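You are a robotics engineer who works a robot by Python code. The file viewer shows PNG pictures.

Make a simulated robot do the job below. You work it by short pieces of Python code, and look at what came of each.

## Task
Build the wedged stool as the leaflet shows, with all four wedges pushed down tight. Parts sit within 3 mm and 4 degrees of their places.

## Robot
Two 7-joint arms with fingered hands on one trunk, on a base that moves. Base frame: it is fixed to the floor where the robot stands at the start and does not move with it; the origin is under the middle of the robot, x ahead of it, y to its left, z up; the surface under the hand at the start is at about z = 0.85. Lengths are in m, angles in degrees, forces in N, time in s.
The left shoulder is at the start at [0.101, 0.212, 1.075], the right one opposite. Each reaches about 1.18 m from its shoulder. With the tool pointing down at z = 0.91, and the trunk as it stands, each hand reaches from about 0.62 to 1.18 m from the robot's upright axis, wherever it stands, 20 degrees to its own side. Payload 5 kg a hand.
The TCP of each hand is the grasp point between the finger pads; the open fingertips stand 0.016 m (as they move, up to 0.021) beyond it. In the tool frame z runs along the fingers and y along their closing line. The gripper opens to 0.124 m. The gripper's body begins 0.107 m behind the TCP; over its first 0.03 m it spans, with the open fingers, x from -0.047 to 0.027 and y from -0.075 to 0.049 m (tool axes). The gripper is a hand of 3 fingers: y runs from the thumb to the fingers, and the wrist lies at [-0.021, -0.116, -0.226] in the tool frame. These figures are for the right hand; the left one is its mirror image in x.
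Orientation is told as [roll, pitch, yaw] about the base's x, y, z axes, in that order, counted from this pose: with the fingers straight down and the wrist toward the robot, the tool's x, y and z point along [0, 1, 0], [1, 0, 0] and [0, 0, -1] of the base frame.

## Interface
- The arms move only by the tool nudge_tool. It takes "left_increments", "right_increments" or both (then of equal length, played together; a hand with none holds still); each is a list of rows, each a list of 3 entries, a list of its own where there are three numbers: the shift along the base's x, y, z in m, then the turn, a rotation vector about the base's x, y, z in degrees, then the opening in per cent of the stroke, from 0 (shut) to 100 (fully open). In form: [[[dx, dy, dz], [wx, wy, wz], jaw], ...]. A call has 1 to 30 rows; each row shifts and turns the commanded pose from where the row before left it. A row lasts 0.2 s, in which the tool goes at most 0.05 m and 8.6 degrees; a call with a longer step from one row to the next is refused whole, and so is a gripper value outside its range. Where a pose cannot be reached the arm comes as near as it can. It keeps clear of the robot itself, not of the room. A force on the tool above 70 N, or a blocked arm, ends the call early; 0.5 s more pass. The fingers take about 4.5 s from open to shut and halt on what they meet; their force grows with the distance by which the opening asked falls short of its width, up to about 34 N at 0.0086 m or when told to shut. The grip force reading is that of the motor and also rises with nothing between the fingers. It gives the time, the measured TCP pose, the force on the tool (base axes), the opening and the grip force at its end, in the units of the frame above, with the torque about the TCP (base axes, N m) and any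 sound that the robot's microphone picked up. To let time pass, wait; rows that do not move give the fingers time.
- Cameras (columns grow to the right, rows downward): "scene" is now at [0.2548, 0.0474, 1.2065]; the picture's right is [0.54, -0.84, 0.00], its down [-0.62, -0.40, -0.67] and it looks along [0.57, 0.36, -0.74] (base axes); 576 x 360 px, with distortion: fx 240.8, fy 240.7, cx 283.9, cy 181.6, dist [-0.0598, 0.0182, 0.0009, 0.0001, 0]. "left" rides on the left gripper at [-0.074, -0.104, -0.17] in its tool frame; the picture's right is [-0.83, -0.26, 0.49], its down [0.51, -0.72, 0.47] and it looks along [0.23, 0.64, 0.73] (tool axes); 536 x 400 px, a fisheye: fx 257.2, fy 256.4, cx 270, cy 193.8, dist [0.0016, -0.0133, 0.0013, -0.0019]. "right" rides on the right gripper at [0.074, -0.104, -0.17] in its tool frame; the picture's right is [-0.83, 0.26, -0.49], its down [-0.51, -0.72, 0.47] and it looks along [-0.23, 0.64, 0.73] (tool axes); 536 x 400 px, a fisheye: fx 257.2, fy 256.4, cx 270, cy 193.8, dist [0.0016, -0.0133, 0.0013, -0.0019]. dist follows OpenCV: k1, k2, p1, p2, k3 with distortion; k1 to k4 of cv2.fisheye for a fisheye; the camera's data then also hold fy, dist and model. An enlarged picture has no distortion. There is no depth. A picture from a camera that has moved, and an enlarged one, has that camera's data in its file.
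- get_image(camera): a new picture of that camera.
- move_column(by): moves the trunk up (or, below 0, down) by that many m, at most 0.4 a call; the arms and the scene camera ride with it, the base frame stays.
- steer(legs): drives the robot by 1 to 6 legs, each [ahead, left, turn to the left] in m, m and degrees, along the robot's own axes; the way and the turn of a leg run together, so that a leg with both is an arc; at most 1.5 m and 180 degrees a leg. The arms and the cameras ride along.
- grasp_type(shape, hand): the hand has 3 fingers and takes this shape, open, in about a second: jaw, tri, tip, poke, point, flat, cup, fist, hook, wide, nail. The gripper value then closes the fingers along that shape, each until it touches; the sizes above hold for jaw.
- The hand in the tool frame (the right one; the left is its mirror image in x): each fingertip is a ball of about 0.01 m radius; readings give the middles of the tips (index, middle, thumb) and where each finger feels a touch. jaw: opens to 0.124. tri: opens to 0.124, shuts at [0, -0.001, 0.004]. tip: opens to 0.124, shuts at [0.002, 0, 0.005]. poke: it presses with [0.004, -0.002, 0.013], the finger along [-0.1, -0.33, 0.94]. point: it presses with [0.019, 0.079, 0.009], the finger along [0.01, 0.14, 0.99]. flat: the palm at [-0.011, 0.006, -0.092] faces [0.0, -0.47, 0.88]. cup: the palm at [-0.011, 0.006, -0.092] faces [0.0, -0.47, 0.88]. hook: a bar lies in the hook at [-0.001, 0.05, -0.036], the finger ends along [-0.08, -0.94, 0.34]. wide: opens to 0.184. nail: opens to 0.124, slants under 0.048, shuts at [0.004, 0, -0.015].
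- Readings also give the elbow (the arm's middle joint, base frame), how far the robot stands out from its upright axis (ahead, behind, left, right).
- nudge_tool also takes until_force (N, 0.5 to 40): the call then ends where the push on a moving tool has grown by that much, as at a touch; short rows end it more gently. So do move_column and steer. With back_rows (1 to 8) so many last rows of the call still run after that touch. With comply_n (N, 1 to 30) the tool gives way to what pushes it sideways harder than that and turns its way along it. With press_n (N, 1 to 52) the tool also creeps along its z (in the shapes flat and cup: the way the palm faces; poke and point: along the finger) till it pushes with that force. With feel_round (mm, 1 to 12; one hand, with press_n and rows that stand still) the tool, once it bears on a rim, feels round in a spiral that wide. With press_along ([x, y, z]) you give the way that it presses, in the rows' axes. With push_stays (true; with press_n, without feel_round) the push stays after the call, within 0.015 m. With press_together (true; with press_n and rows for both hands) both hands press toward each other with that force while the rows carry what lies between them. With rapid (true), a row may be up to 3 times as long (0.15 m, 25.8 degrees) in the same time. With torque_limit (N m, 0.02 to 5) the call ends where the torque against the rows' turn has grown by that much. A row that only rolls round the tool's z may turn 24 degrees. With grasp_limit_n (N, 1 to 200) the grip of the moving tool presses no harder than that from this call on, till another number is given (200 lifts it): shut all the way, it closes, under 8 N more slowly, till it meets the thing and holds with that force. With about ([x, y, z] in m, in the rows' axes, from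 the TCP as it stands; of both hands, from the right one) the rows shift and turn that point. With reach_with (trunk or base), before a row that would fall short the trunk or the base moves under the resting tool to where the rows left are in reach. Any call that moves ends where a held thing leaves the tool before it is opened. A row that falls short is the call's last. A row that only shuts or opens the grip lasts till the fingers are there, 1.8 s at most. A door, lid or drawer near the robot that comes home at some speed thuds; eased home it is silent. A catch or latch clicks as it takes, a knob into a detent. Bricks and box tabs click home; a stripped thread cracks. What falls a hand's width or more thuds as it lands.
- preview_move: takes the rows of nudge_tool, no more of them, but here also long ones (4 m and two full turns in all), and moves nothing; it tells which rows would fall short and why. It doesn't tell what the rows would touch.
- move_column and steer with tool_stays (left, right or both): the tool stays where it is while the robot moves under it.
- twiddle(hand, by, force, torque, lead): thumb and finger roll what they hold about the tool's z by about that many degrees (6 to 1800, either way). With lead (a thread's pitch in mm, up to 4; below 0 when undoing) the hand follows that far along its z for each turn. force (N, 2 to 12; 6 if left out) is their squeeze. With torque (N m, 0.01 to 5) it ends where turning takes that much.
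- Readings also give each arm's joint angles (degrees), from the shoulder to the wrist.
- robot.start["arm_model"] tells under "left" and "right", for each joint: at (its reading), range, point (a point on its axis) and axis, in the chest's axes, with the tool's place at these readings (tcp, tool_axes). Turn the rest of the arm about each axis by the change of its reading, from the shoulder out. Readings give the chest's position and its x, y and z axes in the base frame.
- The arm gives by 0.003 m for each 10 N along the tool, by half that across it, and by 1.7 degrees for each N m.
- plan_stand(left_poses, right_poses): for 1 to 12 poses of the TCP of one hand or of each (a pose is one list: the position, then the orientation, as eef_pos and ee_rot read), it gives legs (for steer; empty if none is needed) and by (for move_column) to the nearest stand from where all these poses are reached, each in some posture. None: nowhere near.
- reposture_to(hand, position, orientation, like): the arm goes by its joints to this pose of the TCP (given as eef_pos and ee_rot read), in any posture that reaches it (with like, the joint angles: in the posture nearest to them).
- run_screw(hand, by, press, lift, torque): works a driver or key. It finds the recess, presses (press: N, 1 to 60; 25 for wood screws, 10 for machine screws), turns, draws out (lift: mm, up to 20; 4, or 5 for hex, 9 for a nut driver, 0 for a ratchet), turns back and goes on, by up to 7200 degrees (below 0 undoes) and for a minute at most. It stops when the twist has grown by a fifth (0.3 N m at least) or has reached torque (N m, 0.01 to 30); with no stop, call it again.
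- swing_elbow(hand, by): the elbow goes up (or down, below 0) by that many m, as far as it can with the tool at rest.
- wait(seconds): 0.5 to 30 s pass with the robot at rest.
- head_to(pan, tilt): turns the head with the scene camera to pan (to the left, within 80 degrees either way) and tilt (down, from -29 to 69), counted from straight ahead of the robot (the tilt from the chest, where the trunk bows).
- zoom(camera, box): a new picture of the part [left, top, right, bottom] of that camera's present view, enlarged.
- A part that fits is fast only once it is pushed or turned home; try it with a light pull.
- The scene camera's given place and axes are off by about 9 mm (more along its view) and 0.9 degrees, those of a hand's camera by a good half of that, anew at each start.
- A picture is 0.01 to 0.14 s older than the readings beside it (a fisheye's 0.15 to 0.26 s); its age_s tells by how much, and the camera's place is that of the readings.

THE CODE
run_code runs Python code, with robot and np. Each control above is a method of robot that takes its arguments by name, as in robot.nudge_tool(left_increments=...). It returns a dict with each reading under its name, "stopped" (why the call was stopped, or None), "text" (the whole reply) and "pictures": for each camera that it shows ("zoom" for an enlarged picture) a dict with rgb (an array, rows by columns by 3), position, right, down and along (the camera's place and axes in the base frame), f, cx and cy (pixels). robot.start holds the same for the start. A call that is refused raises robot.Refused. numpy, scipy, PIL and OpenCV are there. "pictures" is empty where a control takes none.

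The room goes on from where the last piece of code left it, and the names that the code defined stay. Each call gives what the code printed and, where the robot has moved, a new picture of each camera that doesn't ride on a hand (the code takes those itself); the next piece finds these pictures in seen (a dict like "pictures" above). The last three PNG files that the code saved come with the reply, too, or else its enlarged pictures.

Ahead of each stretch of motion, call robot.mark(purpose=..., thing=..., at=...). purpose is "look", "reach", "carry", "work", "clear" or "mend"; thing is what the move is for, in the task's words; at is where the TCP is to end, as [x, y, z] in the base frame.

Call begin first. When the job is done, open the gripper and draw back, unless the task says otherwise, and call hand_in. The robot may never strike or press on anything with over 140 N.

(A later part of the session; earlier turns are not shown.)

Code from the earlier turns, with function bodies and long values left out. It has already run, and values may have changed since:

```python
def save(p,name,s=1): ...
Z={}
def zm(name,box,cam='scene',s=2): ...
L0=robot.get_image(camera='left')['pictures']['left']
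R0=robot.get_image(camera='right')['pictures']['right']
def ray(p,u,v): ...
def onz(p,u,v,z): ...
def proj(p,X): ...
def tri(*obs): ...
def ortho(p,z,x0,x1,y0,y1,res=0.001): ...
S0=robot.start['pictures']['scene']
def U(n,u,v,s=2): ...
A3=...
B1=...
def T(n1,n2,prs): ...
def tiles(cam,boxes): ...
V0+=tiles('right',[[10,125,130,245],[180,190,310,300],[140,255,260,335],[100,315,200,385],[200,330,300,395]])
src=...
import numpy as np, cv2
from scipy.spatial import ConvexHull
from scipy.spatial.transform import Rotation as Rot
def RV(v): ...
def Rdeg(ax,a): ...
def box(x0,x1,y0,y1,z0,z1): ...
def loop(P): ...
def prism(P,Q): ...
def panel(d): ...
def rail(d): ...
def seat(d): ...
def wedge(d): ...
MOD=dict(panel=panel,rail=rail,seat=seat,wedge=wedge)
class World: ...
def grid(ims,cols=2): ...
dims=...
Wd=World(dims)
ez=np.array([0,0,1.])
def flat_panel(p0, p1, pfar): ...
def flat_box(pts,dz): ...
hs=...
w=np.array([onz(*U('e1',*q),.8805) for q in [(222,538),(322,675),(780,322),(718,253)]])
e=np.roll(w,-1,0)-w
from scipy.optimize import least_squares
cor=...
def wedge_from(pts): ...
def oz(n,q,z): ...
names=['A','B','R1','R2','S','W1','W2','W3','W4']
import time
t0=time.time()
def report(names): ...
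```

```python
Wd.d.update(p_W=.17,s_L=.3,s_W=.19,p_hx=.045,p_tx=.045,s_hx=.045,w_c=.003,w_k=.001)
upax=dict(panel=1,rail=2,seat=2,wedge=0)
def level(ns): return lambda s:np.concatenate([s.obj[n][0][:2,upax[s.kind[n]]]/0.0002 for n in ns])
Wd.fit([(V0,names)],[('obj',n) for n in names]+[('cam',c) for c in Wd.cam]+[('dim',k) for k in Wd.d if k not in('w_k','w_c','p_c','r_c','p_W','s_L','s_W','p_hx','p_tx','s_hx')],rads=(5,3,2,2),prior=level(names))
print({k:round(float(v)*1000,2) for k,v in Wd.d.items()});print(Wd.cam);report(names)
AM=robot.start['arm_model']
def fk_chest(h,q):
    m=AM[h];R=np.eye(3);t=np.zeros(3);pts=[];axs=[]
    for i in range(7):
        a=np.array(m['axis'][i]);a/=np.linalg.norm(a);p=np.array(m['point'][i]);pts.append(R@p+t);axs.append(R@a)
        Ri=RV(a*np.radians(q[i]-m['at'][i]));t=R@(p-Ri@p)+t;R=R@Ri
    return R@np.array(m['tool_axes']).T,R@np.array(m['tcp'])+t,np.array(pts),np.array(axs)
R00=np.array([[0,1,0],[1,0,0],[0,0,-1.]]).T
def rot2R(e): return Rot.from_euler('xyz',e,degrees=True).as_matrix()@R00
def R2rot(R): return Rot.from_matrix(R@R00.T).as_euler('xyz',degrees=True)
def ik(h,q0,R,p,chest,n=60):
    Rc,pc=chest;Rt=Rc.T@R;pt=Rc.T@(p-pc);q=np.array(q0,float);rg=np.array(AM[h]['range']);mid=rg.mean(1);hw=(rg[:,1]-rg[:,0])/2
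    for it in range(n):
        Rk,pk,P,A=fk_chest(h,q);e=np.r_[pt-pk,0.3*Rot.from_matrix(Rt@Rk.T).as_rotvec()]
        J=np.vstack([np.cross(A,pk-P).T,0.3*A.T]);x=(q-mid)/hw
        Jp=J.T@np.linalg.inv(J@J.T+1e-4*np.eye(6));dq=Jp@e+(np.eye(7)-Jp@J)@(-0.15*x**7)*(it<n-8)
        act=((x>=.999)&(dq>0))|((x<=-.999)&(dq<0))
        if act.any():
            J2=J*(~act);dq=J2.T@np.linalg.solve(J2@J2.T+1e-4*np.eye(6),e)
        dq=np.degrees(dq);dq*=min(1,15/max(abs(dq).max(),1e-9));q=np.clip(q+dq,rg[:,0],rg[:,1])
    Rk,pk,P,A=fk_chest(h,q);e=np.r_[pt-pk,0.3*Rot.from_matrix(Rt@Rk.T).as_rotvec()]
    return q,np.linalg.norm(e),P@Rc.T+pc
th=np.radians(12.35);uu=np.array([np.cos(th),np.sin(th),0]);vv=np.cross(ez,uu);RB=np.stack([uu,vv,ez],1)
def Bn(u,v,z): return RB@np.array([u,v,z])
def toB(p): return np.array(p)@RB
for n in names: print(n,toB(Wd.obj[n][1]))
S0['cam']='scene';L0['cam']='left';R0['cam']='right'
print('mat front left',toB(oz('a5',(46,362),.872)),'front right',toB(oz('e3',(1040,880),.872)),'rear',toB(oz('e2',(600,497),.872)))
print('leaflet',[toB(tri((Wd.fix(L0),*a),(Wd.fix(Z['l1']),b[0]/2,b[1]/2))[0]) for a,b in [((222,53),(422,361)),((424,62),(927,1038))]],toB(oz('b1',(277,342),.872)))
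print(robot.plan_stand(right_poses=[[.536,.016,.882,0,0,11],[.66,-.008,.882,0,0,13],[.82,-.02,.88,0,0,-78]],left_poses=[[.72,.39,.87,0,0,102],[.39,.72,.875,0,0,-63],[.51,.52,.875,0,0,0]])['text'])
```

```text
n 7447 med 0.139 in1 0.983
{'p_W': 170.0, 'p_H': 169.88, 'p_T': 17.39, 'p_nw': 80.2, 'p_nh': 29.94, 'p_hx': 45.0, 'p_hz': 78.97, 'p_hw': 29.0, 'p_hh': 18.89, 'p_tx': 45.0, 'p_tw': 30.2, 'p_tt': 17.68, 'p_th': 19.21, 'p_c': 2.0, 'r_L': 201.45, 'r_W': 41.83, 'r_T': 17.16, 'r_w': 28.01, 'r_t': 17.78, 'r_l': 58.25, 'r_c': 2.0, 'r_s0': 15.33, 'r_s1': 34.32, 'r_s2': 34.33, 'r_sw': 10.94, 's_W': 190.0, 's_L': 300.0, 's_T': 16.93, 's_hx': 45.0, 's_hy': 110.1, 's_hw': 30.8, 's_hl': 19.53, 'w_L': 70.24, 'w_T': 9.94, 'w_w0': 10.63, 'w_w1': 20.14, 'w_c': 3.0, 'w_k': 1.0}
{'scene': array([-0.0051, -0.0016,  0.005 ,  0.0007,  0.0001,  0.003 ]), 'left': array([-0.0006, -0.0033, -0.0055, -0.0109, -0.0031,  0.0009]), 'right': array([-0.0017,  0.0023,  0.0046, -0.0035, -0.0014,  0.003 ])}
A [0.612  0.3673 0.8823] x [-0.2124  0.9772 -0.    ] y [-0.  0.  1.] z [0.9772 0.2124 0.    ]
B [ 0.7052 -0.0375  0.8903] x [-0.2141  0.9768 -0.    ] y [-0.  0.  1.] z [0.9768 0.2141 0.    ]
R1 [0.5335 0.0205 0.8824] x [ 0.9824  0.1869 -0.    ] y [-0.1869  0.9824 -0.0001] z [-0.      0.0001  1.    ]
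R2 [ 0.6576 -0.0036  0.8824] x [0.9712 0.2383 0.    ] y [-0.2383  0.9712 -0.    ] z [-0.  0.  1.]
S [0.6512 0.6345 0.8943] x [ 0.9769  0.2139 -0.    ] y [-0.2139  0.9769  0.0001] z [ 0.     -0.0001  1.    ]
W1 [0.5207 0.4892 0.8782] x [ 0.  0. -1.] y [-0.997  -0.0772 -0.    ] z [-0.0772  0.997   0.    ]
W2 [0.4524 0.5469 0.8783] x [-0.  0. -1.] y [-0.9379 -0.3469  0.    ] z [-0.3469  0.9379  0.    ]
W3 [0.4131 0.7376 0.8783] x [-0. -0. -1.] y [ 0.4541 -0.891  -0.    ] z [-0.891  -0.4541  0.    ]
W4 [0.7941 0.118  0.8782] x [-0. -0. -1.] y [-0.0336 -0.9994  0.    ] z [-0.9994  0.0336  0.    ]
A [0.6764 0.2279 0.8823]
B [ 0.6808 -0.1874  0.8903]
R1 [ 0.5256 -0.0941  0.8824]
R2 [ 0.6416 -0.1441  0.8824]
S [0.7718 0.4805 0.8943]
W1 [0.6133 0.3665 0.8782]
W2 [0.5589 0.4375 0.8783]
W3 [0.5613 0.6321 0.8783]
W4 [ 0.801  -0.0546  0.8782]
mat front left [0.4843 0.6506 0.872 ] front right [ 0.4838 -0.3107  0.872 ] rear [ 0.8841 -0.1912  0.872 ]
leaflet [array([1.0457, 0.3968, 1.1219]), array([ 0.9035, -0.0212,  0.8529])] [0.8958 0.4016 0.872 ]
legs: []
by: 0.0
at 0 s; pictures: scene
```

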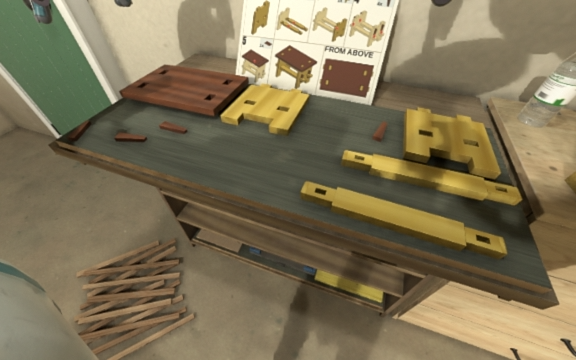

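```python
zm('f1',[470,40,576,230],'scene');Z['f1']['cam']='scene';zm('f2',[290,180,470,360],'right');Z['f2']['cam']='right'
print('sticks',[toB(onz(Wd.fix(S0),*q,0.05)) for q in [(175,240),(195,315),(80,275),(85,355)]])
def Fr(x=None,y=None,z=None):
    if x is None: x=np.cross(y,z)
    if y is None: y=np.cross(z,x)
    if z is None: z=np.cross(x,y)
    return np.stack([x,y,z],1)
uc,vc=.60,.04
def tilt(a): return Rdeg(uu,a)@Fr(y=uu,z=-ez)
poses=[('left','pickA',Fr(y=vv,z=-ez),Bn(.79,.2,.87)),('left','holdA',Fr(y=uu,z=-vv),Bn(uc,vc+.1,.99)),('left','wedgeA',tilt(-45),Bn(uc-.045,vc+.13,1.0)),('left','W3',rot2R([0,0,-63]),Bn(.535,.62,.88)),('left','seat',tilt(-20),Bn(.772,.64,.894)),('left','seat2',tilt(-20),Bn(uc,vc+.16,1.08)),
('right','R2',tilt(0),Bn(.64,-.144,.885)),('right','ins',tilt(0),Bn(uc+.045,vc,.955)),('right','R1',tilt(0),Bn(.526,-.094,.885)),('right','ins',tilt(0),Bn(uc-.045,vc,.955)),('right','pickB',Fr(y=-vv,z=-ez),Bn(.775,-.187,.878)),('right','preB',tilt(90),Bn(uc,vc-.17,.97)),('right','putB',tilt(90),Bn(uc,vc-.1,.97)),('right','wedgeB',tilt(45),Bn(uc-.045,vc-.13,1.0)),('right','W1',tilt(0),Bn(.61,.39,.88)),('right','seat',tilt(20),Bn(.772,.32,.894)),('right','seat2',tilt(20),Bn(uc,vc-.16,1.08))]
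for (ub,vb,bow,cx,cz) in [(0,.15,36.7,.085,1.087),(-.15,.15,36.7,.085,1.087),(0,.15,0,-.03,1.387),(-.1,.15,0,-.03,1.387),(-.05,.15,18,.03,1.24)]:
    chest=(RB@Rdeg([0,1,0],bow),Bn(ub+cx,vb,cz));print(ub,vb,bow);qq={h:AM[h]['at'] for h in AM}
    for h,n,R,p in poses:
        q,e,P=ik(h,qq[h],R,p,chest);qq[h]=q;print('  ',h,n,np.round(q).astype(int),round(e,3),'elb',np.round(toB(P[3]),2),'wr',np.round(toB(P[5]),2))
```

```text
[ -51  147   91  102   76 -115  154] 0.095 elb [0.52 0.59 1.09] wr [0.71 0.19 1.11]
   left holdA [-66 115  92 139  -3 -20 172] 0.028 elb [0.33 0.78 1.02] wr [0.49 0.37 1.  ]
   left wedgeA [ -7 122  52 144  55 -34 125] 0.007 elb [0.31 0.75 1.26] wr [0.45 0.35 1.15]
   left W3 [ 11  81  35 113 117 -81 -56] 0.0 elb [0.1  0.84 1.01] wr [0.53 0.74 1.11]
   left seat [ -4 107  32  96 112 -39  16] 0.0 elb [0.23 0.81 1.17] wr [0.66 0.74 1.1 ]
   left seat2 [ -1 130  63 132  89 -56  92] 0.0 elb [0.32 0.71 1.33] wr [0.48 0.3  1.28]
   right R2 [109  74 -65 133  61 -79  58] 0.0 elb [ 0.26 -0.51  1.04] wr [ 0.52 -0.17  1.11]
   right ins [133  51 -82 131  65 -91  79] 0.0 elb [ 0.43 -0.41  1.12] wr [0.53 0.02 1.18]
   right R1 [122  76 -77 144  65 -82  68] 0.03 elb [ 0.25 -0.52  1.07] wr [ 0.45 -0.12  1.12]
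   right ins [138  53 -84 143  69 -93  88] 0.0 elb [ 0.41 -0.42  1.14] wr [0.44 0.02 1.18]
   right pickB [ 146   45 -114   99   78 -107  138] 0.0 elb [ 0.44 -0.38  1.18] wr [ 0.75 -0.07  1.1 ]
   right preB [ 170  104 -147  129  164  -19   -1] 0.051 elb [ 0.05 -0.53  0.99] wr [ 0.45 -0.34  0.94]
   right putB [ 170   98 -147  134  164  -10    2] 0.046 elb [ 0.09 -0.54  1.02] wr [ 0.45 -0.28  0.97]
   right wedgeB [124  95 -76 138  98 -42  60] 0.0 elb [ 0.1  -0.54  1.08] wr [ 0.44 -0.26  1.14]
   right W1 [139   4 -96 111  64 -91 107] 0.0 elb [ 0.57 -0.06  1.17] wr [0.49 0.37 1.11]
   right seat [125  22 -85 104  54 -73  92] 0.0 elb [ 0.56 -0.21  1.06] wr [0.66 0.22 1.1 ]
   right seat2 [127  78 -59 129  91 -78  60] 0.0 elb [ 0.23 -0.52  1.09] wr [ 0.48 -0.22  1.28]
-0.15 0.15 36.7
   left pickA [ -63  147  108   91   56 -115  136] 0.168 elb [0.37 0.59 1.02] wr [0.64 0.26 1.11]
   left holdA [-66 124  94 117  -1  -8 172] 0.018 elb [0.24 0.74 1.01] wr [0.49 0.37 0.99]
   left wedgeA [-14 130  53 124  64 -25 111] 0.0 elb [0.22 0.71 1.27] wr [0.44 0.34 1.14]
   left W3 [-27 104  62  93 130 -70 -67] 0.0 elb [0.09 0.82 1.12] wr [0.53 0.74 1.11]
   left seat [-35 121  62  69 120 -44   6] 0.0 elb [0.22 0.76 1.15] wr [0.66 0.74 1.1 ]
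   left seat2 [-18 135  72 112  87 -58  78] 0.0 elb [0.25 0.68 1.28] wr [0.48 0.3  1.28]
   right R2 [113  61 -68 111  60 -76  49] 0.0 elb [ 0.21 -0.46  1.03] wr [ 0.52 -0.17  1.11]
   right ins [128  43 -78 109  61 -86  64] 0.0 elb [ 0.32 -0.36  1.09] wr [0.53 0.02 1.18]
   right R1 [120  66 -77 129  59 -79  63] 0.0 elb [ 0.17 -0.49  1.06] wr [ 0.41 -0.12  1.11]
   right ins [132  48 -82 123  64 -88  73] 0.0 elb [ 0.29 -0.39  1.11] wr [0.44 0.02 1.18]
   right pickB [ 139   32 -109   68   74 -103  122] 0.0 elb [ 0.37 -0.28  1.15] wr [ 0.75 -0.07  1.1 ]
   right preB [ 54  54  -6 104 123 -41  32] 0.0 elb [ 0.07 -0.44  0.81] wr [ 0.48 -0.36  0.95]
   right putB [ 56  46  -7 109 107 -41  43] 0.0 elb [ 0.1  -0.4   0.77] wr [ 0.48 -0.29  0.95]
   right wedgeB [ 80  66 -23 118  87 -62  56] 0.0 elb [ 0.12 -0.49  0.95] wr [ 0.44 -0.26  1.14]
   right W1 [128   5 -88  92  55 -89  86] 0.0 elb [ 0.43 -0.07  1.09] wr [0.49 0.37 1.11]
   right seat [121  14 -78  78  56 -67  72] 0.0 elb [ 0.42 -0.15  1.03] wr [0.66 0.22 1.1 ]
   right seat2 [125  64 -61 109  84 -77  51] 0.0 elb [ 0.19 -0.48  1.09] wr [ 0.48 -0.22  1.28]
0 0.15 0
   left pickA [ 73   3 -98  45  58 -99 137] 0.0 elb [0.45 0.35 1.24] wr [0.77 0.08 1.1 ]
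   left holdA [ 26  43 -56 100   9  11 125] 0.0 elb [0.17 0.66 1.06] wr [0.48 0.37 0.97]
   left wedgeA [ 56  55 -84 122  25 -35 105] 0.0 elb [0.24 0.73 1.22] wr [0.44 0.34 1.14]
   left W3 [  72   73 -103   88  -51   48   94] 0.0 elb [0.15 0.81 1.33] wr [0.53 0.74 1.11]
   left seat [  89   54 -131   64  -24   19  151] 0.0 elb [0.3  0.73 1.36] wr [0.66 0.74 1.1 ]
   left seat2 [  89   49 -103  122   45  -56   96] 0.0 elb [0.33 0.7  1.37] wr [0.48 0.3  1.28]
   right R2 [ 62  60 -89 106  34 -52  67] 0.0 elb [ 0.23 -0.46  1.26] wr [ 0.52 -0.17  1.11]
   right ins [ 64  44 -84 111  33 -72  74] 0.0 elb [ 0.32 -0.37  1.23] wr [0.53 0.02 1.18]
   right R1 [ 50  64 -83 123  23 -62  75] 0.0 elb [ 0.18 -0.47  1.23] wr [ 0.41 -0.12  1.11]
   right ins [ 57  48 -81 123  28 -79  78] 0.0 elb [ 0.28 -0.4   1.21] wr [0.44 0.02 1.18]
   right pickB [ 64  31 -80  65  41 -99 125] 0.0 elb [ 0.38 -0.28  1.21] wr [ 0.75 -0.07  1.1 ]
   right preB [ 44  65 -83  86  30  44 122] 0.0 elb [ 0.16 -0.48  1.22] wr [ 0.48 -0.36  0.95]
   right putB [ 44  62 -84  91  35  37 115] 0.0 elb [ 0.17 -0.47  1.2 ] wr [ 0.48 -0.29  0.95]
   right wedgeB [  94   73 -128  116   42   -5   94] 0.0 elb [ 0.15 -0.51  1.38] wr [ 0.44 -0.26  1.14]
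   right W1 [ 66   4 -97  86  29 -80  92] 0.0 elb [ 0.43 -0.06  1.19] wr [0.49 0.37 1.11]
   right seat [ 63  14 -84  74  35 -51  80] 0.0 elb [ 0.41 -0.14  1.17] wr [0.66 0.22 1.1 ]
   right seat2 [ 66  73 -76 119  61 -48  61] 0.0 elb [ 0.15 -0.51  1.32] wr [ 0.48 -0.22  1.28]
-0.1 0.15 0
   left pickA [ 71  -8 -89  17  46 -91 121] 0.043 elb [0.33 0.26 1.24] wr [0.73 0.1  1.11]
   left holdA [ 41  39 -68  85  20  17 123] 0.0 elb [0.16 0.64 1.1 ] wr [0.48 0.37 0.97]
   left wedgeA [ 69  49 -93 108  35 -26 102] 0.0 elb [0.2  0.7  1.26] wr [0.44 0.34 1.14]
   left W3 [  74   62 -103   71  -46   54   91] 0.0 elb [0.13 0.77 1.31] wr [0.53 0.74 1.11]
   left seat [  76   40 -112   34  -29   34  151] 0.0 elb [0.26 0.64 1.28] wr [0.66 0.74 1.1 ]
   left seat2 [  93   43 -106  107   53  -47   88] 0.0 elb [0.26 0.66 1.39] wr [0.48 0.3  1.28]
   right R2 [ 65  52 -88  90  42 -48  58] 0.0 elb [ 0.19 -0.41  1.25] wr [ 0.52 -0.17  1.11]
   right ins [ 67  38 -83  95  38 -66  66] 0.0 elb [ 0.26 -0.33  1.24] wr [0.53 0.02 1.18]
   right R1 [ 55  57 -81 109  30 -58  68] 0.0 elb [ 0.13 -0.44  1.22] wr [ 0.41 -0.12  1.11]
   right ins [ 61  43 -79 109  33 -73  70] 0.0 elb [ 0.22 -0.36  1.21] wr [0.44 0.02 1.18]
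   right pickB [ 67  14 -69  29  30 -88 108] 0.0 elb [ 0.33 -0.14  1.21] wr [ 0.75 -0.07  1.1 ]
   right preB [  61   55 -102   70   38   50  124] 0.0 elb [ 0.15 -0.43  1.23] wr [ 0.48 -0.36  0.95]
   right putB [ 57  53 -96  76  38  42 121] 0.0 elb [ 0.15 -0.42  1.21] wr [ 0.48 -0.29  0.95]
   right wedgeB [  99   61 -134  102   24    3  120] 0.0 elb [ 0.14 -0.47  1.4 ] wr [ 0.44 -0.26  1.14]
   right W1 [  71    0 -100   70   37  -68   86] 0.0 elb [ 0.34 -0.03  1.23] wr [0.49 0.37 1.11]
   right seat [ 67   4 -85  49  49 -40  65] 0.0 elb [ 0.33 -0.06  1.2 ] wr [0.66 0.22 1.1 ]
   right seat2 [ 71  63 -79 104  67 -47  53] 0.0 elb [ 0.12 -0.47  1.32] wr [ 0.48 -0.22  1.28]
-0.05 0.15 18
   left pickA [-66 147  71  94  74 -88 150] 0.152 elb [0.42 0.59 1.27] wr [0.66 0.24 1.14]
   left holdA [-66 124  65 121   1 -10 172] 0.116 elb [0.29 0.74 1.25] wr [0.5  0.37 1.1 ]
   left wedgeA [-51 128  52 131  24 -29 137] 0.0 elb [0.3  0.72 1.33] wr [0.44 0.34 1.14]
   left W3 [-24 120   5  98 -16  43  79] 0.0 elb [0.19 0.78 1.39] wr [0.53 0.74 1.11]
   left seat [-42 136  10  76  22  20 127] 0.0 elb [0.32 0.69 1.38] wr [0.66 0.74 1.1 ]
   left seat2 [-38 135  56 125  66 -47  98] 0.0 elb [0.31 0.68 1.42] wr [0.48 0.3  1.28]
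   right R2 [ 85  65 -79 116  46 -64  59] 0.0 elb [ 0.22 -0.48  1.15] wr [ 0.52 -0.17  1.11]
   right ins [ 96  47 -82 118  47 -81  72] 0.0 elb [ 0.35 -0.38  1.16] wr [0.53 0.02 1.18]
   right R1 [ 85  69 -83 133  39 -71  72] 0.0 elb [ 0.19 -0.5   1.16] wr [ 0.41 -0.12  1.11]
   right ins [ 98  51 -86 131  46 -85  81] 0.0 elb [ 0.32 -0.41  1.18] wr [0.44 0.02 1.18]
   right pickB [ 107   37 -105   77   65  -99  132] 0.0 elb [ 0.4  -0.32  1.22] wr [ 0.75 -0.07  1.1 ]
   right preB [  86   76 -101  102   36   37  125] 0.0 elb [ 0.14 -0.52  1.17] wr [ 0.48 -0.36  0.95]
   right putB [ 80  72 -93 107  42  29 117] 0.0 elb [ 0.16 -0.51  1.15] wr [ 0.48 -0.29  0.95]
   right wedgeB [ 142   75 -147  119  -28    8  172] 0.048 elb [ 0.13 -0.52  1.29] wr [ 0.46 -0.29  1.1 ]
   right W1 [ 110    3 -108   96   52  -77  103] 0.0 elb [ 0.48 -0.05  1.24] wr [0.49 0.37 1.11]
   right seat [ 98  17 -92  85  47 -57  86] 0.0 elb [ 0.46 -0.17  1.15] wr [0.66 0.22 1.1 ]
   right seat2 [106  75 -81 122  76 -58  58] 0.0 elb [ 0.16 -0.51  1.23] wr [ 0.48 -0.22  1.28]
at 0 s; pictures: f1.png, f2.png
```

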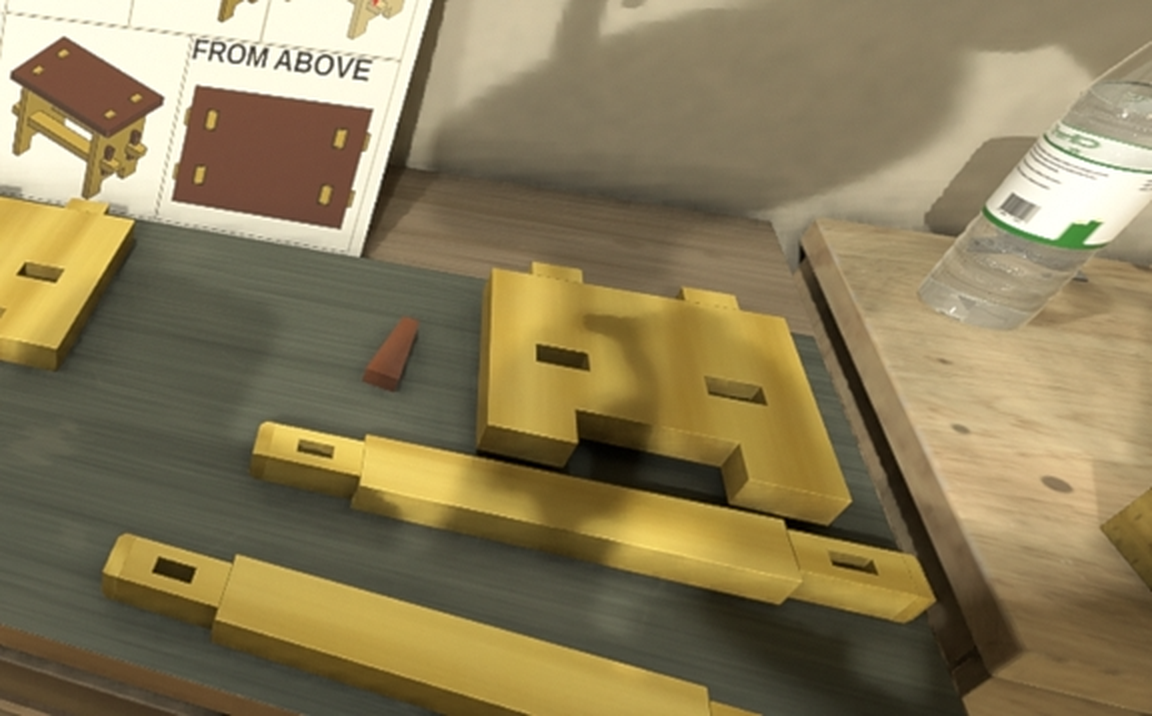

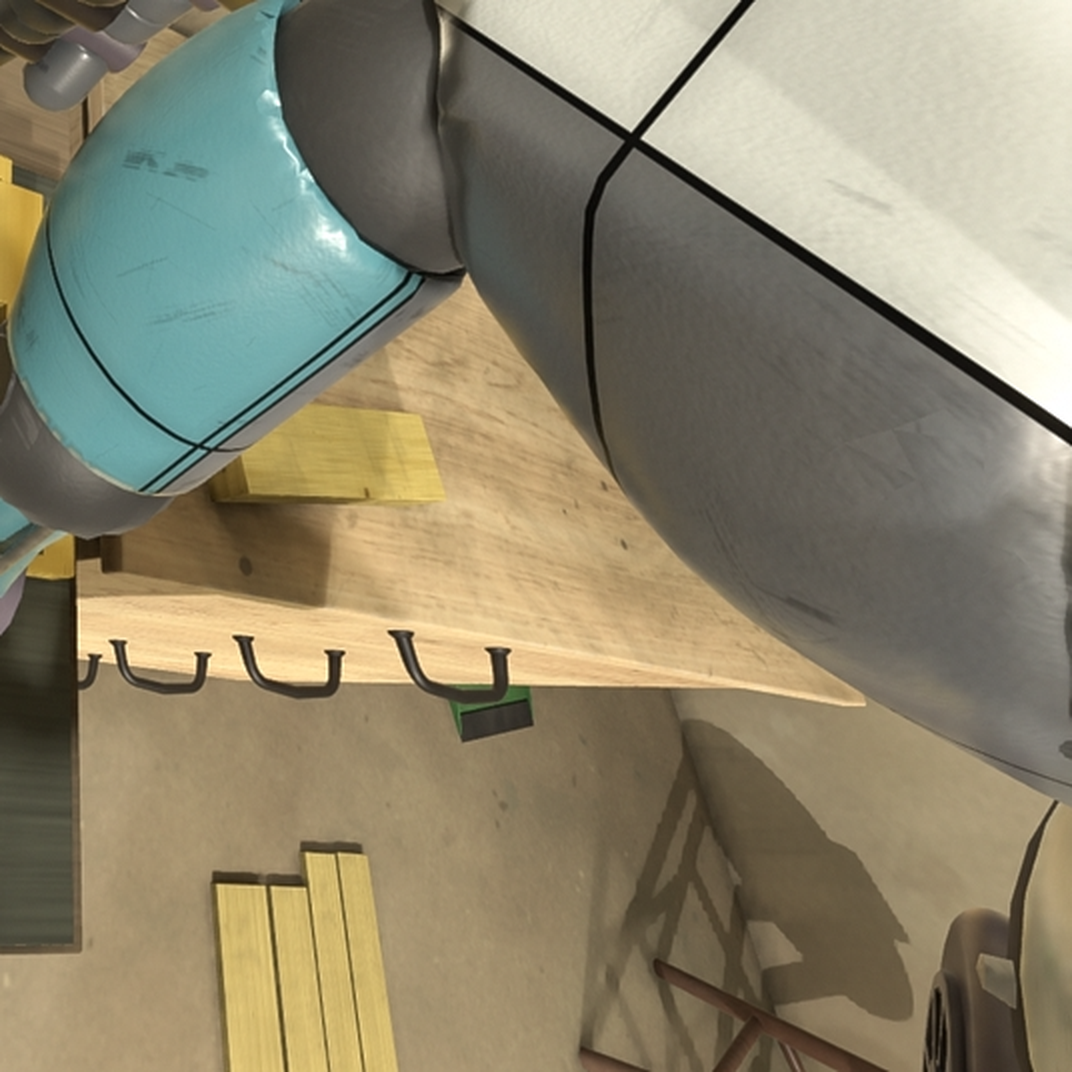

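```python
LAST={}
def show(r,hands=('left','right'),full=False):
    LAST.update(r)
    if r.get('stopped'): print('STOPPED:',r['stopped'])
    for h in hands:
        print(h,'uvz',toB(r[h+'_eef_pos']),'rot',r[h+'_ee_rot'],'F',np.round(toB(r[h+'_contact_force']),1),'M',np.round(toB(r[h+'_moment']),2),'gap',r[h+'_finger_gap'],'gf',r[h+'_gripper_force'],'q',r[h+'_joint angles'],'elb',np.round(toB(r[h+'_elbow']),2))
    known=set(robot.start.keys())
    for l in r['text'].split('\n'):
        if full or l.split(':')[0] not in known: print('   |',l)
robot.mark(purpose='reach',thing='first end panel',at=[0.504,0.639,1.108])
r=robot.move_column(by=0.28,tool_stays='both');show(r);print(r['chest position'],r['chest axes'],r['trunk travel left (down, up)'],r['time_s'])
```

```text
left uvz [0.6275 0.5165 1.1057] rot [0.1, 0.3, 0.1] F [-0.3  0.2  0.3] M [ 0.01 -0.02  0.  ] gap 0.1237 gf 0.1 q [9.6, 49.5, 37.0, 111.1, 58.4, -93.0, -5.2] elb [0.17 0.57 1.07]
right uvz [ 0.6476 -0.0609  1.1587] rot [0.0, 0.2, 0.0] F [ 0.8  0.1 -0.1] M [ 0.02 -0.04  0.04] gap 0.1237 gf 0.1 q [99.4, 24.9, -84.8, 111.5, 53.2, -91.8, 84.5] elb [ 0.38 -0.47  1.35]
[0.0005, -0.0005, 1.3651] [[0.9803, 0.0001, -0.1974], [0.0, 1.0, 0.0001], [0.1974, -0.0001, 0.9803]] [-0.544, 0.02] 4.9
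at 5 s; pictures: scene
```

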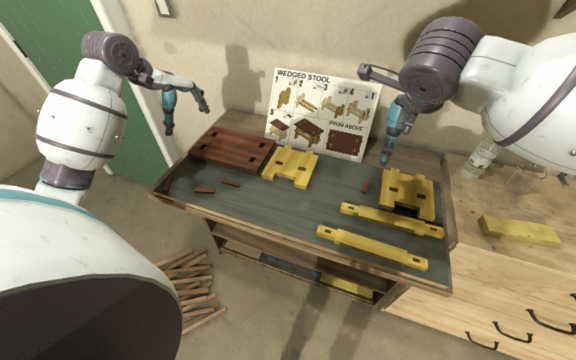

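```python
SHOT=[0]
def boxes_for(cam,full,X,maxn=6,pad=4):
    full['cam']=cam;q=Wd.fix(full);X=np.array(X);d=X-q['position'];X=X[d@q['along']/np.linalg.norm(d,axis=1)>0.45]
    if len(X)==0: return []
    uv=proj(q,X);h,w=full['rgb'].shape[:2];m=(uv[:,0]>0)&(uv[:,0]<w)&(uv[:,1]>0)&(uv[:,1]<h);uv=uv[m]
    if len(uv)<3: return []
    bw,bh=(96,60) if cam=='scene' else (90,90)
    while True:
        lo=uv.min(0)-pad;hi=uv.max(0)+pad;nx=int(np.ceil((hi[0]-lo[0])/bw));ny=int(np.ceil((hi[1]-lo[1])/bh));c=(lo+hi)/2;out=[]
        for i in range(nx):
            for j in range(ny):
                x0=np.clip(c[0]+(i-nx/2)*bw,0,w-bw);y0=np.clip(c[1]+(j-ny/2)*bh,0,h-bh)
                if ((uv[:,0]>x0)&(uv[:,0]<x0+bw)&(uv[:,1]>y0)&(uv[:,1]<y0+bh)).sum()>2: out.append([x0,y0,x0+bw,y0+bh])
        if len(out)<=maxn or bh*1.15>h: return out
        bw*=1.15;bh*=1.15
def pts_of(ns):
    o=[]
    for n in ns:
        E=Wd.model(n)[0];R,t=Wd.obj[n];o+=[(E[:,0]*a+E[:,1]*(1-a))@R.T+t for a in (0,.25,.5,.75)]
    return np.concatenate(o)
FULL={}
def snap(ns,cams=('scene','left','right'),maxn=6):
    SHOT[0]+=1;out=[]
    for c in cams:
        full=robot.get_image(camera=c)['pictures'][c];full['cam']=c;FULL[c]=full
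        out+=tiles(c,boxes_for(c,full,pts_of(ns),maxn))
    for p in out: p['shot']=SHOT[0]
    return out
V1=snap(names,('scene',),10);print(len(V1))
zm('g1',[20,15,225,150]);zm('g2',[340,5,576,175]);
for h in ('left','right'):
    Rc=np.array(r['chest axes']).T;R,p,P,A=fk_chest(h,r[h+'_joint angles']);print(Rc@p+r['chest position'],r[h+'_eef_pos']);Pw=P@Rc.T+r['chest position']
    print(proj(Z['g1' if h=='left' else 'g2'],Pw)*2,(Pw-Z['g1']['position'])@Z['g1']['along'])
print(Z['g1']['f'],Z['g2']['f'],Z['g1']['position'])
```

```text
9
[0.5023 0.6382 1.1055] [0.5025, 0.6388, 1.1057]
[[-370.3222 2868.7039]
 [-632.4844 1989.199 ]
 [-150.4142 1564.9176]
 [ 161.1262 1228.7948]
 [ 294.0895  878.8318]
 [ 530.1238  212.3012]
 [ 649.287   292.5879]] [0.0842 0.1147 0.2216 0.4813 0.5094 0.5081 0.5593]
[0.6464 0.077  1.1592] [0.6456, 0.079, 1.1587]
[[ -9904.544  -25762.1652]
 [ -4025.0551  -6037.5825]
 [ 17097.784   14319.4037]
 [  3145.2083   1173.7943]
 [  1814.1893    667.2232]
 [   528.8818    259.6725]
 [   491.2288    348.0025]] [-0.0088 -0.0393  0.0158  0.1627  0.2296  0.3303  0.3816]
599.0 482.5 [0.1274 0.0472 1.5179]
at 5 s; pictures: g1.png, g2.png
```

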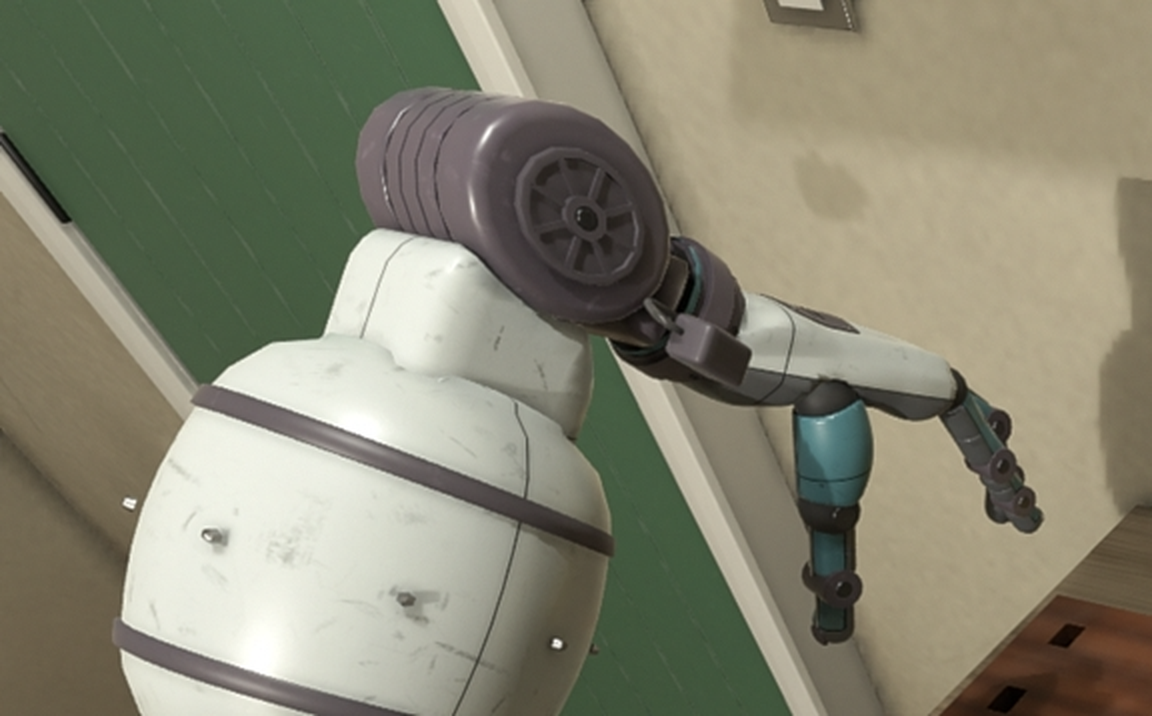

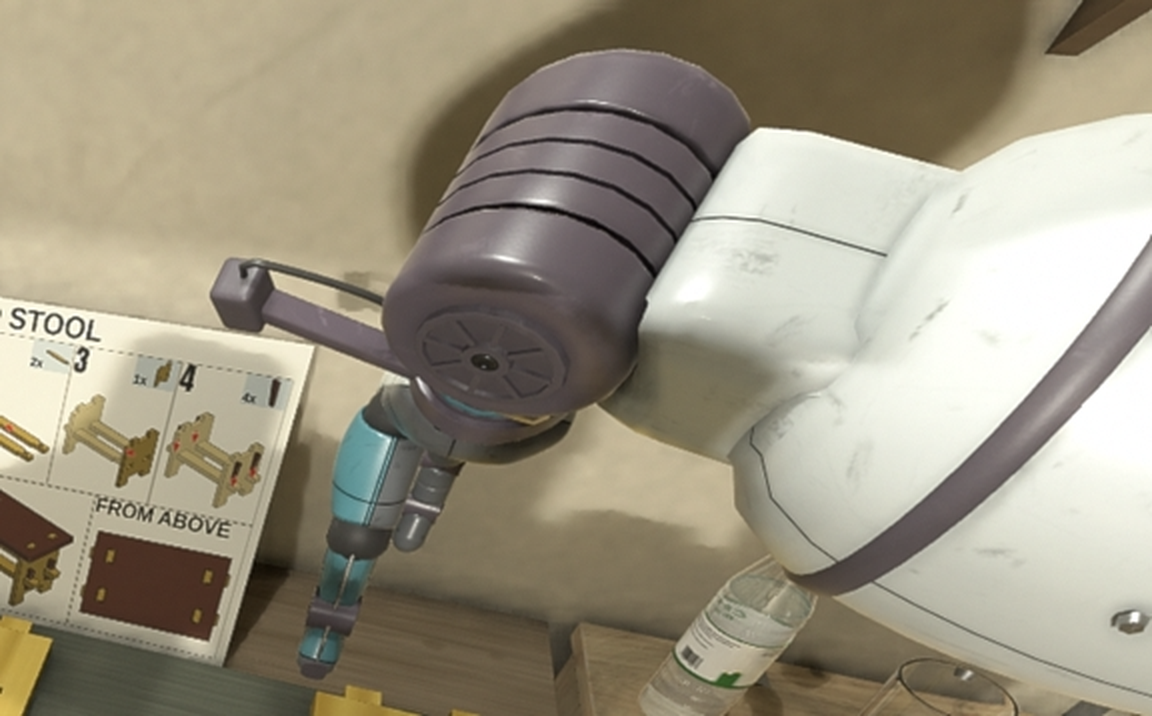

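```python
tg=Bn(0.05,0.12,0)[:2];a=np.radians(12.35/2);leg=[float(tg[0]*np.cos(a)+tg[1]*np.sin(a)),float(-tg[0]*np.sin(a)+tg[1]*np.cos(a)),12.35];print(leg)
robot.mark(purpose='reach',thing='first end panel',at=Bn(.552,.759,1.106).tolist())
r=robot.steer(legs=[leg]);show(r);print(r['robot x, y, heading'],r['time_s'])
r=robot.head_to(pan=0,tilt=40);show(r);print(r['chest position'],r['chest axes'],r['time_s'])
V2=snap(names,maxn=9);print(len(V2))
save(np.hstack([FULL['left']['rgb'],FULL['right']['rgb']]),'hands.png',1.2)
```

```text
[0.03680203181723542, 0.12468203741567263, 12.35]
left uvz [0.5524 0.7551 1.1097] rot [0.1, 0.0, 12.4] F [-0.4 -0.8  0. ] M [0.05 0.04 0.02] gap 0.1237 gf 0.1 q [9.7, 49.6, 37.1, 111.2, 58.5, -93.0, -5.2] elb [0.09 0.71 1.07]
right uvz [0.6963 0.1936 1.1609] rot [0.1, 0.0, 12.2] F [-0.4 -0.6 -0.2] M [0.04 0.   0.  ] gap 0.1237 gf 0.0 q [99.5, 24.9, -84.8, 111.6, 53.2, -91.8, 84.5] elb [ 0.52 -0.26  1.35]
[0.0228, 0.1282, 12.2] 6.8
left uvz [0.5532 0.7597 1.108 ] rot [0.0, 0.0, 12.4] F [-0.4  0.7 -0.1] M [ 0.01  0.02 -0.04] gap 0.1237 gf 0.0 q [9.7, 49.6, 37.1, 111.2, 58.5, -93.0, -5.2] elb [0.09 0.71 1.07]
right uvz [0.6963 0.1965 1.1603] rot [0.0, -0.1, 12.3] F [ 0.5 -0.2  0.7] M [ 0.01 -0.   -0.01] gap 0.1237 gf 0.1 q [99.5, 25.0, -84.7, 111.7, 53.2, -91.8, 84.5] elb [ 0.52 -0.26  1.35]
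[0.0241, 0.1269, 1.3644] [[0.9577, 0.2094, -0.1972], [-0.2136, 0.9769, 0.0], [0.1927, 0.0422, 0.9804]] 8.2
24
at 8 s; pictures: scene, hands.png
```

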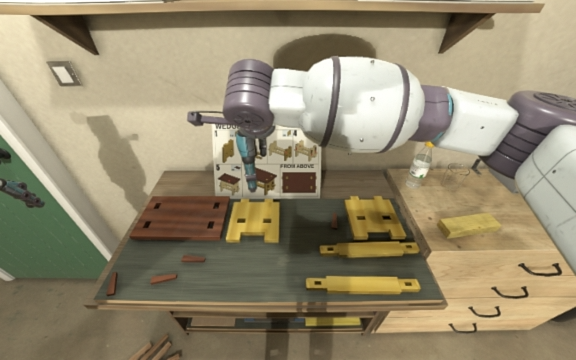

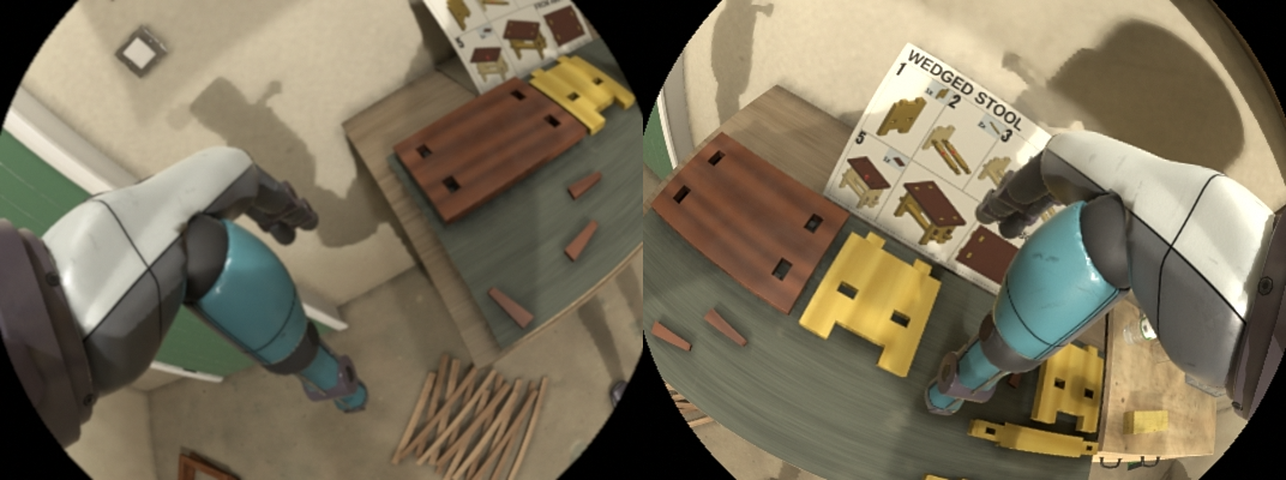

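```python
def shots(V): return sorted({(p['cam'],p['shot']) for p in V})
# first align each new shot by itself
import copy
for V in (V1,V2):
    for sh in shots(V):
        Wd.fit([([p for p in V if (p['cam'],p['shot'])==sh],names)],[('shot',sh)],rads=(16,10,6,3));print(sh,Wd.shot[sh])
ALL=V0+V1+V2
fixd=('w_k','w_c','p_c','r_c','p_W','s_L','s_W','p_hx','p_tx','s_hx')
Wd.fit([(ALL,names)],[('obj',n) for n in names]+[('cam',c) for c in Wd.cam]+[('shot',s) for s in shots(ALL)]+[('dim',k) for k in Wd.d if k not in fixd],rads=(4,3,2),prior=level(names))
print({k:round(float(v)*1000,2) for k,v in Wd.d.items()});print(Wd.cam)
for s in Wd.shot: print(s,Wd.shot[s]*1000)
for n in names: print(n,toB(Wd.obj[n][1]))
```

```text
n 1884 med 0.147 in1 0.985
('scene', 1) [ 0.0002 -0.0001 -0.0004  0.0001  0.0004  0.0002]
n 1744 med 0.278 in1 0.927
('left', 2) [-0.001   0.0008 -0.0009 -0.0011 -0.0003 -0.0007]
n 1914 med 0.205 in1 0.942
('right', 2) [ 0.0001  0.0004  0.     -0.0011 -0.0004  0.0004]
n 2006 med 0.261 in1 0.96
('scene', 2) [ 0.0006 -0.0004 -0.0002  0.0003  0.0004  0.0002]
n 14948 med 0.166 in1 0.977
{'p_W': 170.0, 'p_H': 169.93, 'p_T': 17.37, 'p_nw': 80.17, 'p_nh': 29.95, 'p_hx': 45.0, 'p_hz': 79.02, 'p_hw': 29.02, 'p_hh': 18.92, 'p_tx': 45.0, 'p_tw': 30.22, 'p_tt': 17.84, 'p_th': 19.19, 'p_c': 2.0, 'r_L': 201.43, 'r_W': 41.84, 'r_T': 17.18, 'r_w': 28.04, 'r_t': 17.75, 'r_l': 58.27, 'r_c': 2.0, 'r_s0': 15.36, 'r_s1': 34.34, 'r_s2': 34.3, 'r_sw': 10.93, 's_W': 190.0, 's_L': 300.0, 's_T': 17.06, 's_hx': 45.0, 's_hy': 110.07, 's_hw': 30.89, 's_hl': 19.61, 'w_L': 70.3, 'w_T': 9.91, 'w_w0': 10.62, 'w_w1': 20.16, 'w_c': 3.0, 'w_k': 1.0}
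{'scene': array([-0.0063, -0.0029,  0.0083,  0.001 ,  0.0018,  0.0049]), 'left': array([-0.0031, -0.0036, -0.0017, -0.0096, -0.002 ,  0.0022]), 'right': array([-0.0031,  0.0004,  0.0072, -0.0049, -0.0004,  0.0053])}
('scene', 1) [ 0.0166 -0.0542 -0.1864  0.1186  0.1378  0.0557]
('left', 2) [-0.256   0.0404 -0.2283 -0.2942 -0.4007 -0.4232]
('right', 2) [ 0.1715  0.1093  0.2385 -0.1638  0.3786  0.1995]
('scene', 2) [ 0.1075 -0.0454 -0.0015 -0.1969 -0.2289  0.2024]
('left', 0) [ 0.2421 -0.0563  0.2243  0.1752  0.3757  0.4501]
('right', 0) [-0.1854 -0.1075 -0.2222  0.1038 -0.3838 -0.1336]
('scene', 0) [-0.1341  0.095   0.1947  0.0828  0.0993 -0.2364]
A [0.6798 0.2292 0.8807]
B [ 0.683  -0.1862  0.8888]
R1 [ 0.5281 -0.0924  0.8808]
R2 [ 0.644  -0.1428  0.8808]
S [0.7757 0.4815 0.8927]
W1 [0.617  0.3679 0.8765]
W2 [0.5628 0.4391 0.8765]
W3 [0.5658 0.6337 0.8766]
W4 [ 0.8036 -0.0537  0.8767]
at 8 s; pictures: none, as the robot has not moved
```

```python
from scipy.spatial.transform import Slerp
from scipy.ndimage import gaussian_filter1d
JAW={'left':100.,'right':100.}
def cur(h): return np.array(LAST[h+'_eef_pos'],float),rot2R(LAST[h+'_ee_rot'])
def dense(start,wps,vs,ws,sm=0.04):
    P=[start[0]]+[np.array(w[0],float) for w in wps];Rs=[start[1]]
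    for w in wps: Rs.append(Rs[-1] if w[1] is None else w[1])
    c=[max(np.linalg.norm(P[i+1]-P[i])/vs,np.degrees(np.linalg.norm(Rot.from_matrix(Rs[i+1]@Rs[i].T).as_rotvec()))/ws,1e-3) for i in range(len(wps))]
    s=np.r_[0,np.cumsum(c)];t=np.linspace(0,s[-1],401);X=np.stack([np.interp(t,s,[p[k] for p in P]) for k in range(3)],1)
    if len(wps)>1 and sm:
        Xe=np.r_[2*X[0]-X[:0:-1],X,2*X[-1]-X[-2::-1]];X=gaussian_filter1d(Xe,400*sm,axis=0)[400:801]
    return s[-1],X,Slerp(s/s[-1],Rot.from_matrix(np.array(Rs)))
def ease(n):
    v=np.minimum(1,np.minimum(np.arange(n)+1,n-np.arange(n))/3.);return np.r_[0,np.cumsum(v)/v.sum()].clip(0,1)
def plan(goals,jaw=None,vs=0.04,ws=7.5,n=None,sm=0.04,start=None):
    D={h:dense((start or {}).get(h) or cur(h),w,vs,ws,sm) for h,w in goals.items()}
    c=max(d[0] for d in D.values());n=n or (int(np.ceil(c))+(2 if c>1 else 1));e=ease(n);out={}
    for h,(c,X,sl) in D.items():
        P=np.stack([np.interp(e,np.linspace(0,1,401),X[:,k]) for k in range(3)],1);Rr=sl(e);j=(jaw or {}).get(h,JAW[h])
        out[h+'_increments']=[[(P[i+1]-P[i]).tolist(),np.degrees((Rr[i+1]*Rr[i].inv()).as_rotvec()).tolist(),float(j(e[i+1]) if callable(j) else j)] for i in range(n)]
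    return out
def run(pl,quiet=False,**kw):
    n=len(next(iter(pl.values())))
    for i in range(0,n,30):
        r=robot.nudge_tool(**{k:v[i:i+30] for k,v in pl.items()},**kw)
        for k,v in pl.items(): JAW[k.split('_')[0]]=v[i:i+30][-1][2]
        if r['stopped']: break
    if quiet: LAST.update(r)
    else: show(r,[k.split('_')[0] for k in pl])
    return r
def prev(pl):
    n=len(next(iter(pl.values())));print(n,'rows:',robot.preview_move(**{k:v[:30] for k,v in pl.items()})['text'])
def chest(): return np.array(LAST['chest axes']).T,np.array(LAST['chest position'])
RA=Fr(y=vv,z=-ez)
pl=plan({'left':[(Bn(.76,.27,.98),RA)],'right':[(Bn(.644,-.19,1.0),tilt(0))]});prev(pl)
q=LAST['left_joint angles'];c,X,sl=dense(cur('left'),[(Bn(.76,.27,.98),RA),(Bn(.79,.2,.87),RA),(Bn(.74,.2,1.02),RA),(Bn(.6,.15,1.0),tilt(-90))],.04,7.5)
for s in np.linspace(0,1,21):
    q,e,P=ik('left',q,sl(s).as_matrix(),X[int(s*400)],chest(),20);print(np.round(q),round(e,3),np.round(toB(P[3]),2))
```

```text
16 rows: every row is in reach
left fingertips at the last pose, as now bent (base frame): [[0.679, 0.496, 0.977], [0.654, 0.49, 0.976], [0.7, 0.354, 0.979]]
right fingertips at the last pose, as now bent (base frame): [[0.738, -0.025, 0.997], [0.744, -0.049, 0.996], [0.6, -0.064, 1.0]]
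[  4.  54.  37. 111.  62. -88.  -2.] 0.0 [0.07 0.73 1.1 ]
[  4.  57.  26. 118.  52. -85.  21.] 0.0 [0.07 0.74 1.11]
[ 13.  62.   8. 123.  42. -87.  46.] 0.0 [0.11 0.76 1.14]
[ 31.  62. -16. 123.  34. -97.  67.] 0.0 [0.18 0.75 1.15]
[  46.   55.  -35.  121.   29. -108.   83.] 0.0 [0.26 0.71 1.14]
[  72.   53.  -68.  114.   39. -111.  110.] 0.0 [0.35 0.69 1.22]
[  91.   43.  -92.  105.   54. -109.  133.] 0.0 [0.44 0.63 1.29]
[  97.   32. -102.   94.   66. -108.  148.] 0.0 [0.49 0.55 1.32]
[  97.   23. -107.   84.   71. -104.  153.] 0.0 [0.52 0.49 1.32]
[  96.   18. -110.   79.   72. -101.  154.] 0.0 [0.53 0.45 1.3 ]
[  99.   17. -111.   81.   75. -102.  156.] 0.0 [0.54 0.44 1.33]
[ 105.   18. -114.   87.   81. -102.  158.] 0.0 [0.54 0.45 1.37]
[ 107.   23. -112.   98.   77.  -98.  161.] 0.0 [0.52 0.49 1.39]
[ 102.   32. -105.  109.   63.  -94.  161.] 0.0 [0.5  0.55 1.36]
[ 91.  40. -95. 118.  48. -91. 157.] 0.0 [0.45 0.61 1.29]
[ 78.  46. -84. 125.  34. -83. 151.] 0.0 [0.4  0.65 1.22]
[ 64.  51. -74. 128.  23. -69. 146.] 0.0 [0.33 0.68 1.17]
[ 50.  55. -65. 128.  14. -51. 141.] 0.0 [0.27 0.7  1.13]
[ 36.  55. -55. 126.   9. -32. 136.] 0.0 [0.22 0.7  1.1 ]
[ 28.  53. -48. 120.   9. -12. 129.] 0.0 [0.18 0.7  1.07]
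[ 27.  51. -49. 114.  12.   8. 122.] 0.0 [0.18 0.69 1.06]
at 8 s; pictures: scene
```

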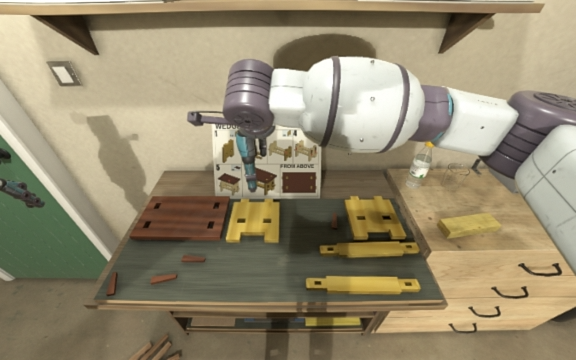

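```python
robot.mark(purpose='reach',thing='first end panel',at=Bn(.759,.285,.95).tolist())
r=robot.grasp_type(shape='wide',hand='left');show(r,['left']);print(r['left_fingertips'])
RAt=Rdeg(uu,9)@RA
pl=plan({'left':[(Bn(.70,.40,1.04),Rdeg(ez,-20)@RAt),(Bn(.759,.285,.95),RAt)],'right':[(Bn(.66,-.12,1.1),None),(Bn(.644,-.2,1.0),Rdeg(ez,1.4)@tilt(0))]},jaw={'right':60});prev(pl)
r=run(pl);print(r['left_fingertips'],r['chest position'])
V3=snap(names,maxn=8)
save(np.hstack([FULL['left']['rgb'],FULL['right']['rgb']]),'hands.png',1.4)
```

```text
left uvz [0.5532 0.7597 1.1082] rot [0.0, 0.0, 12.4] F [-0.1  0.3  0.2] M [-0.   -0.01 -0.01] gap 0.1816 gf 0.2 q [9.7, 49.6, 37.1, 111.2, 58.5, -93.0, -5.2] elb [0.09 0.71 1.07]
[[-0.0088, 0.0973, -0.0164], [0.0161, 0.1003, -0.0174], [0.0001, -0.1015, -0.0177]]
16 rows: every row is in reach
left fingertips at the last pose, as now bent (base frame): [[0.669, 0.534, 0.982], [0.645, 0.529, 0.983], [0.703, 0.337, 0.952]]
right fingertips at the last pose, as now bent (base frame): [[0.739, -0.033, 0.997], [0.746, -0.057, 0.996], [0.602, -0.076, 0.999]]
left uvz [0.7585 0.2824 0.9497] rot [0.2, -8.9, 102.5] F [-0.4 -0.1  0.4] M [-0.02  0.01  0.  ] gap 0.1838 gf 0.0 q [100.1, 21.6, -113.9, 85.0, 71.5, -107.4, 154.7] elb [0.53 0.48 1.34]
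right uvz [ 0.644  -0.2015  1.0012] rot [-0.3, 0.3, 13.7] F [ 0.  -0.7  0.5] M [ 0.03 -0.02  0.03] gap 0.0748 gf 0.1 q [85.5, 73.6, -90.3, 124.0, 44.9, -58.8, 62.1] elb [ 0.23 -0.54  1.31]
   | left joints allow a turn about the tool's z of: [130.0, -20.0]
   | right joints allow a turn about the tool's z of: [110.0, -220.0]
[[-0.0095, 0.1006, -0.0186], [0.0166, 0.1013, -0.0176], [0.0, -0.1031, -0.0197]] [0.024, 0.127, 1.3643]
at 15 s; pictures: scene, hands.png
```

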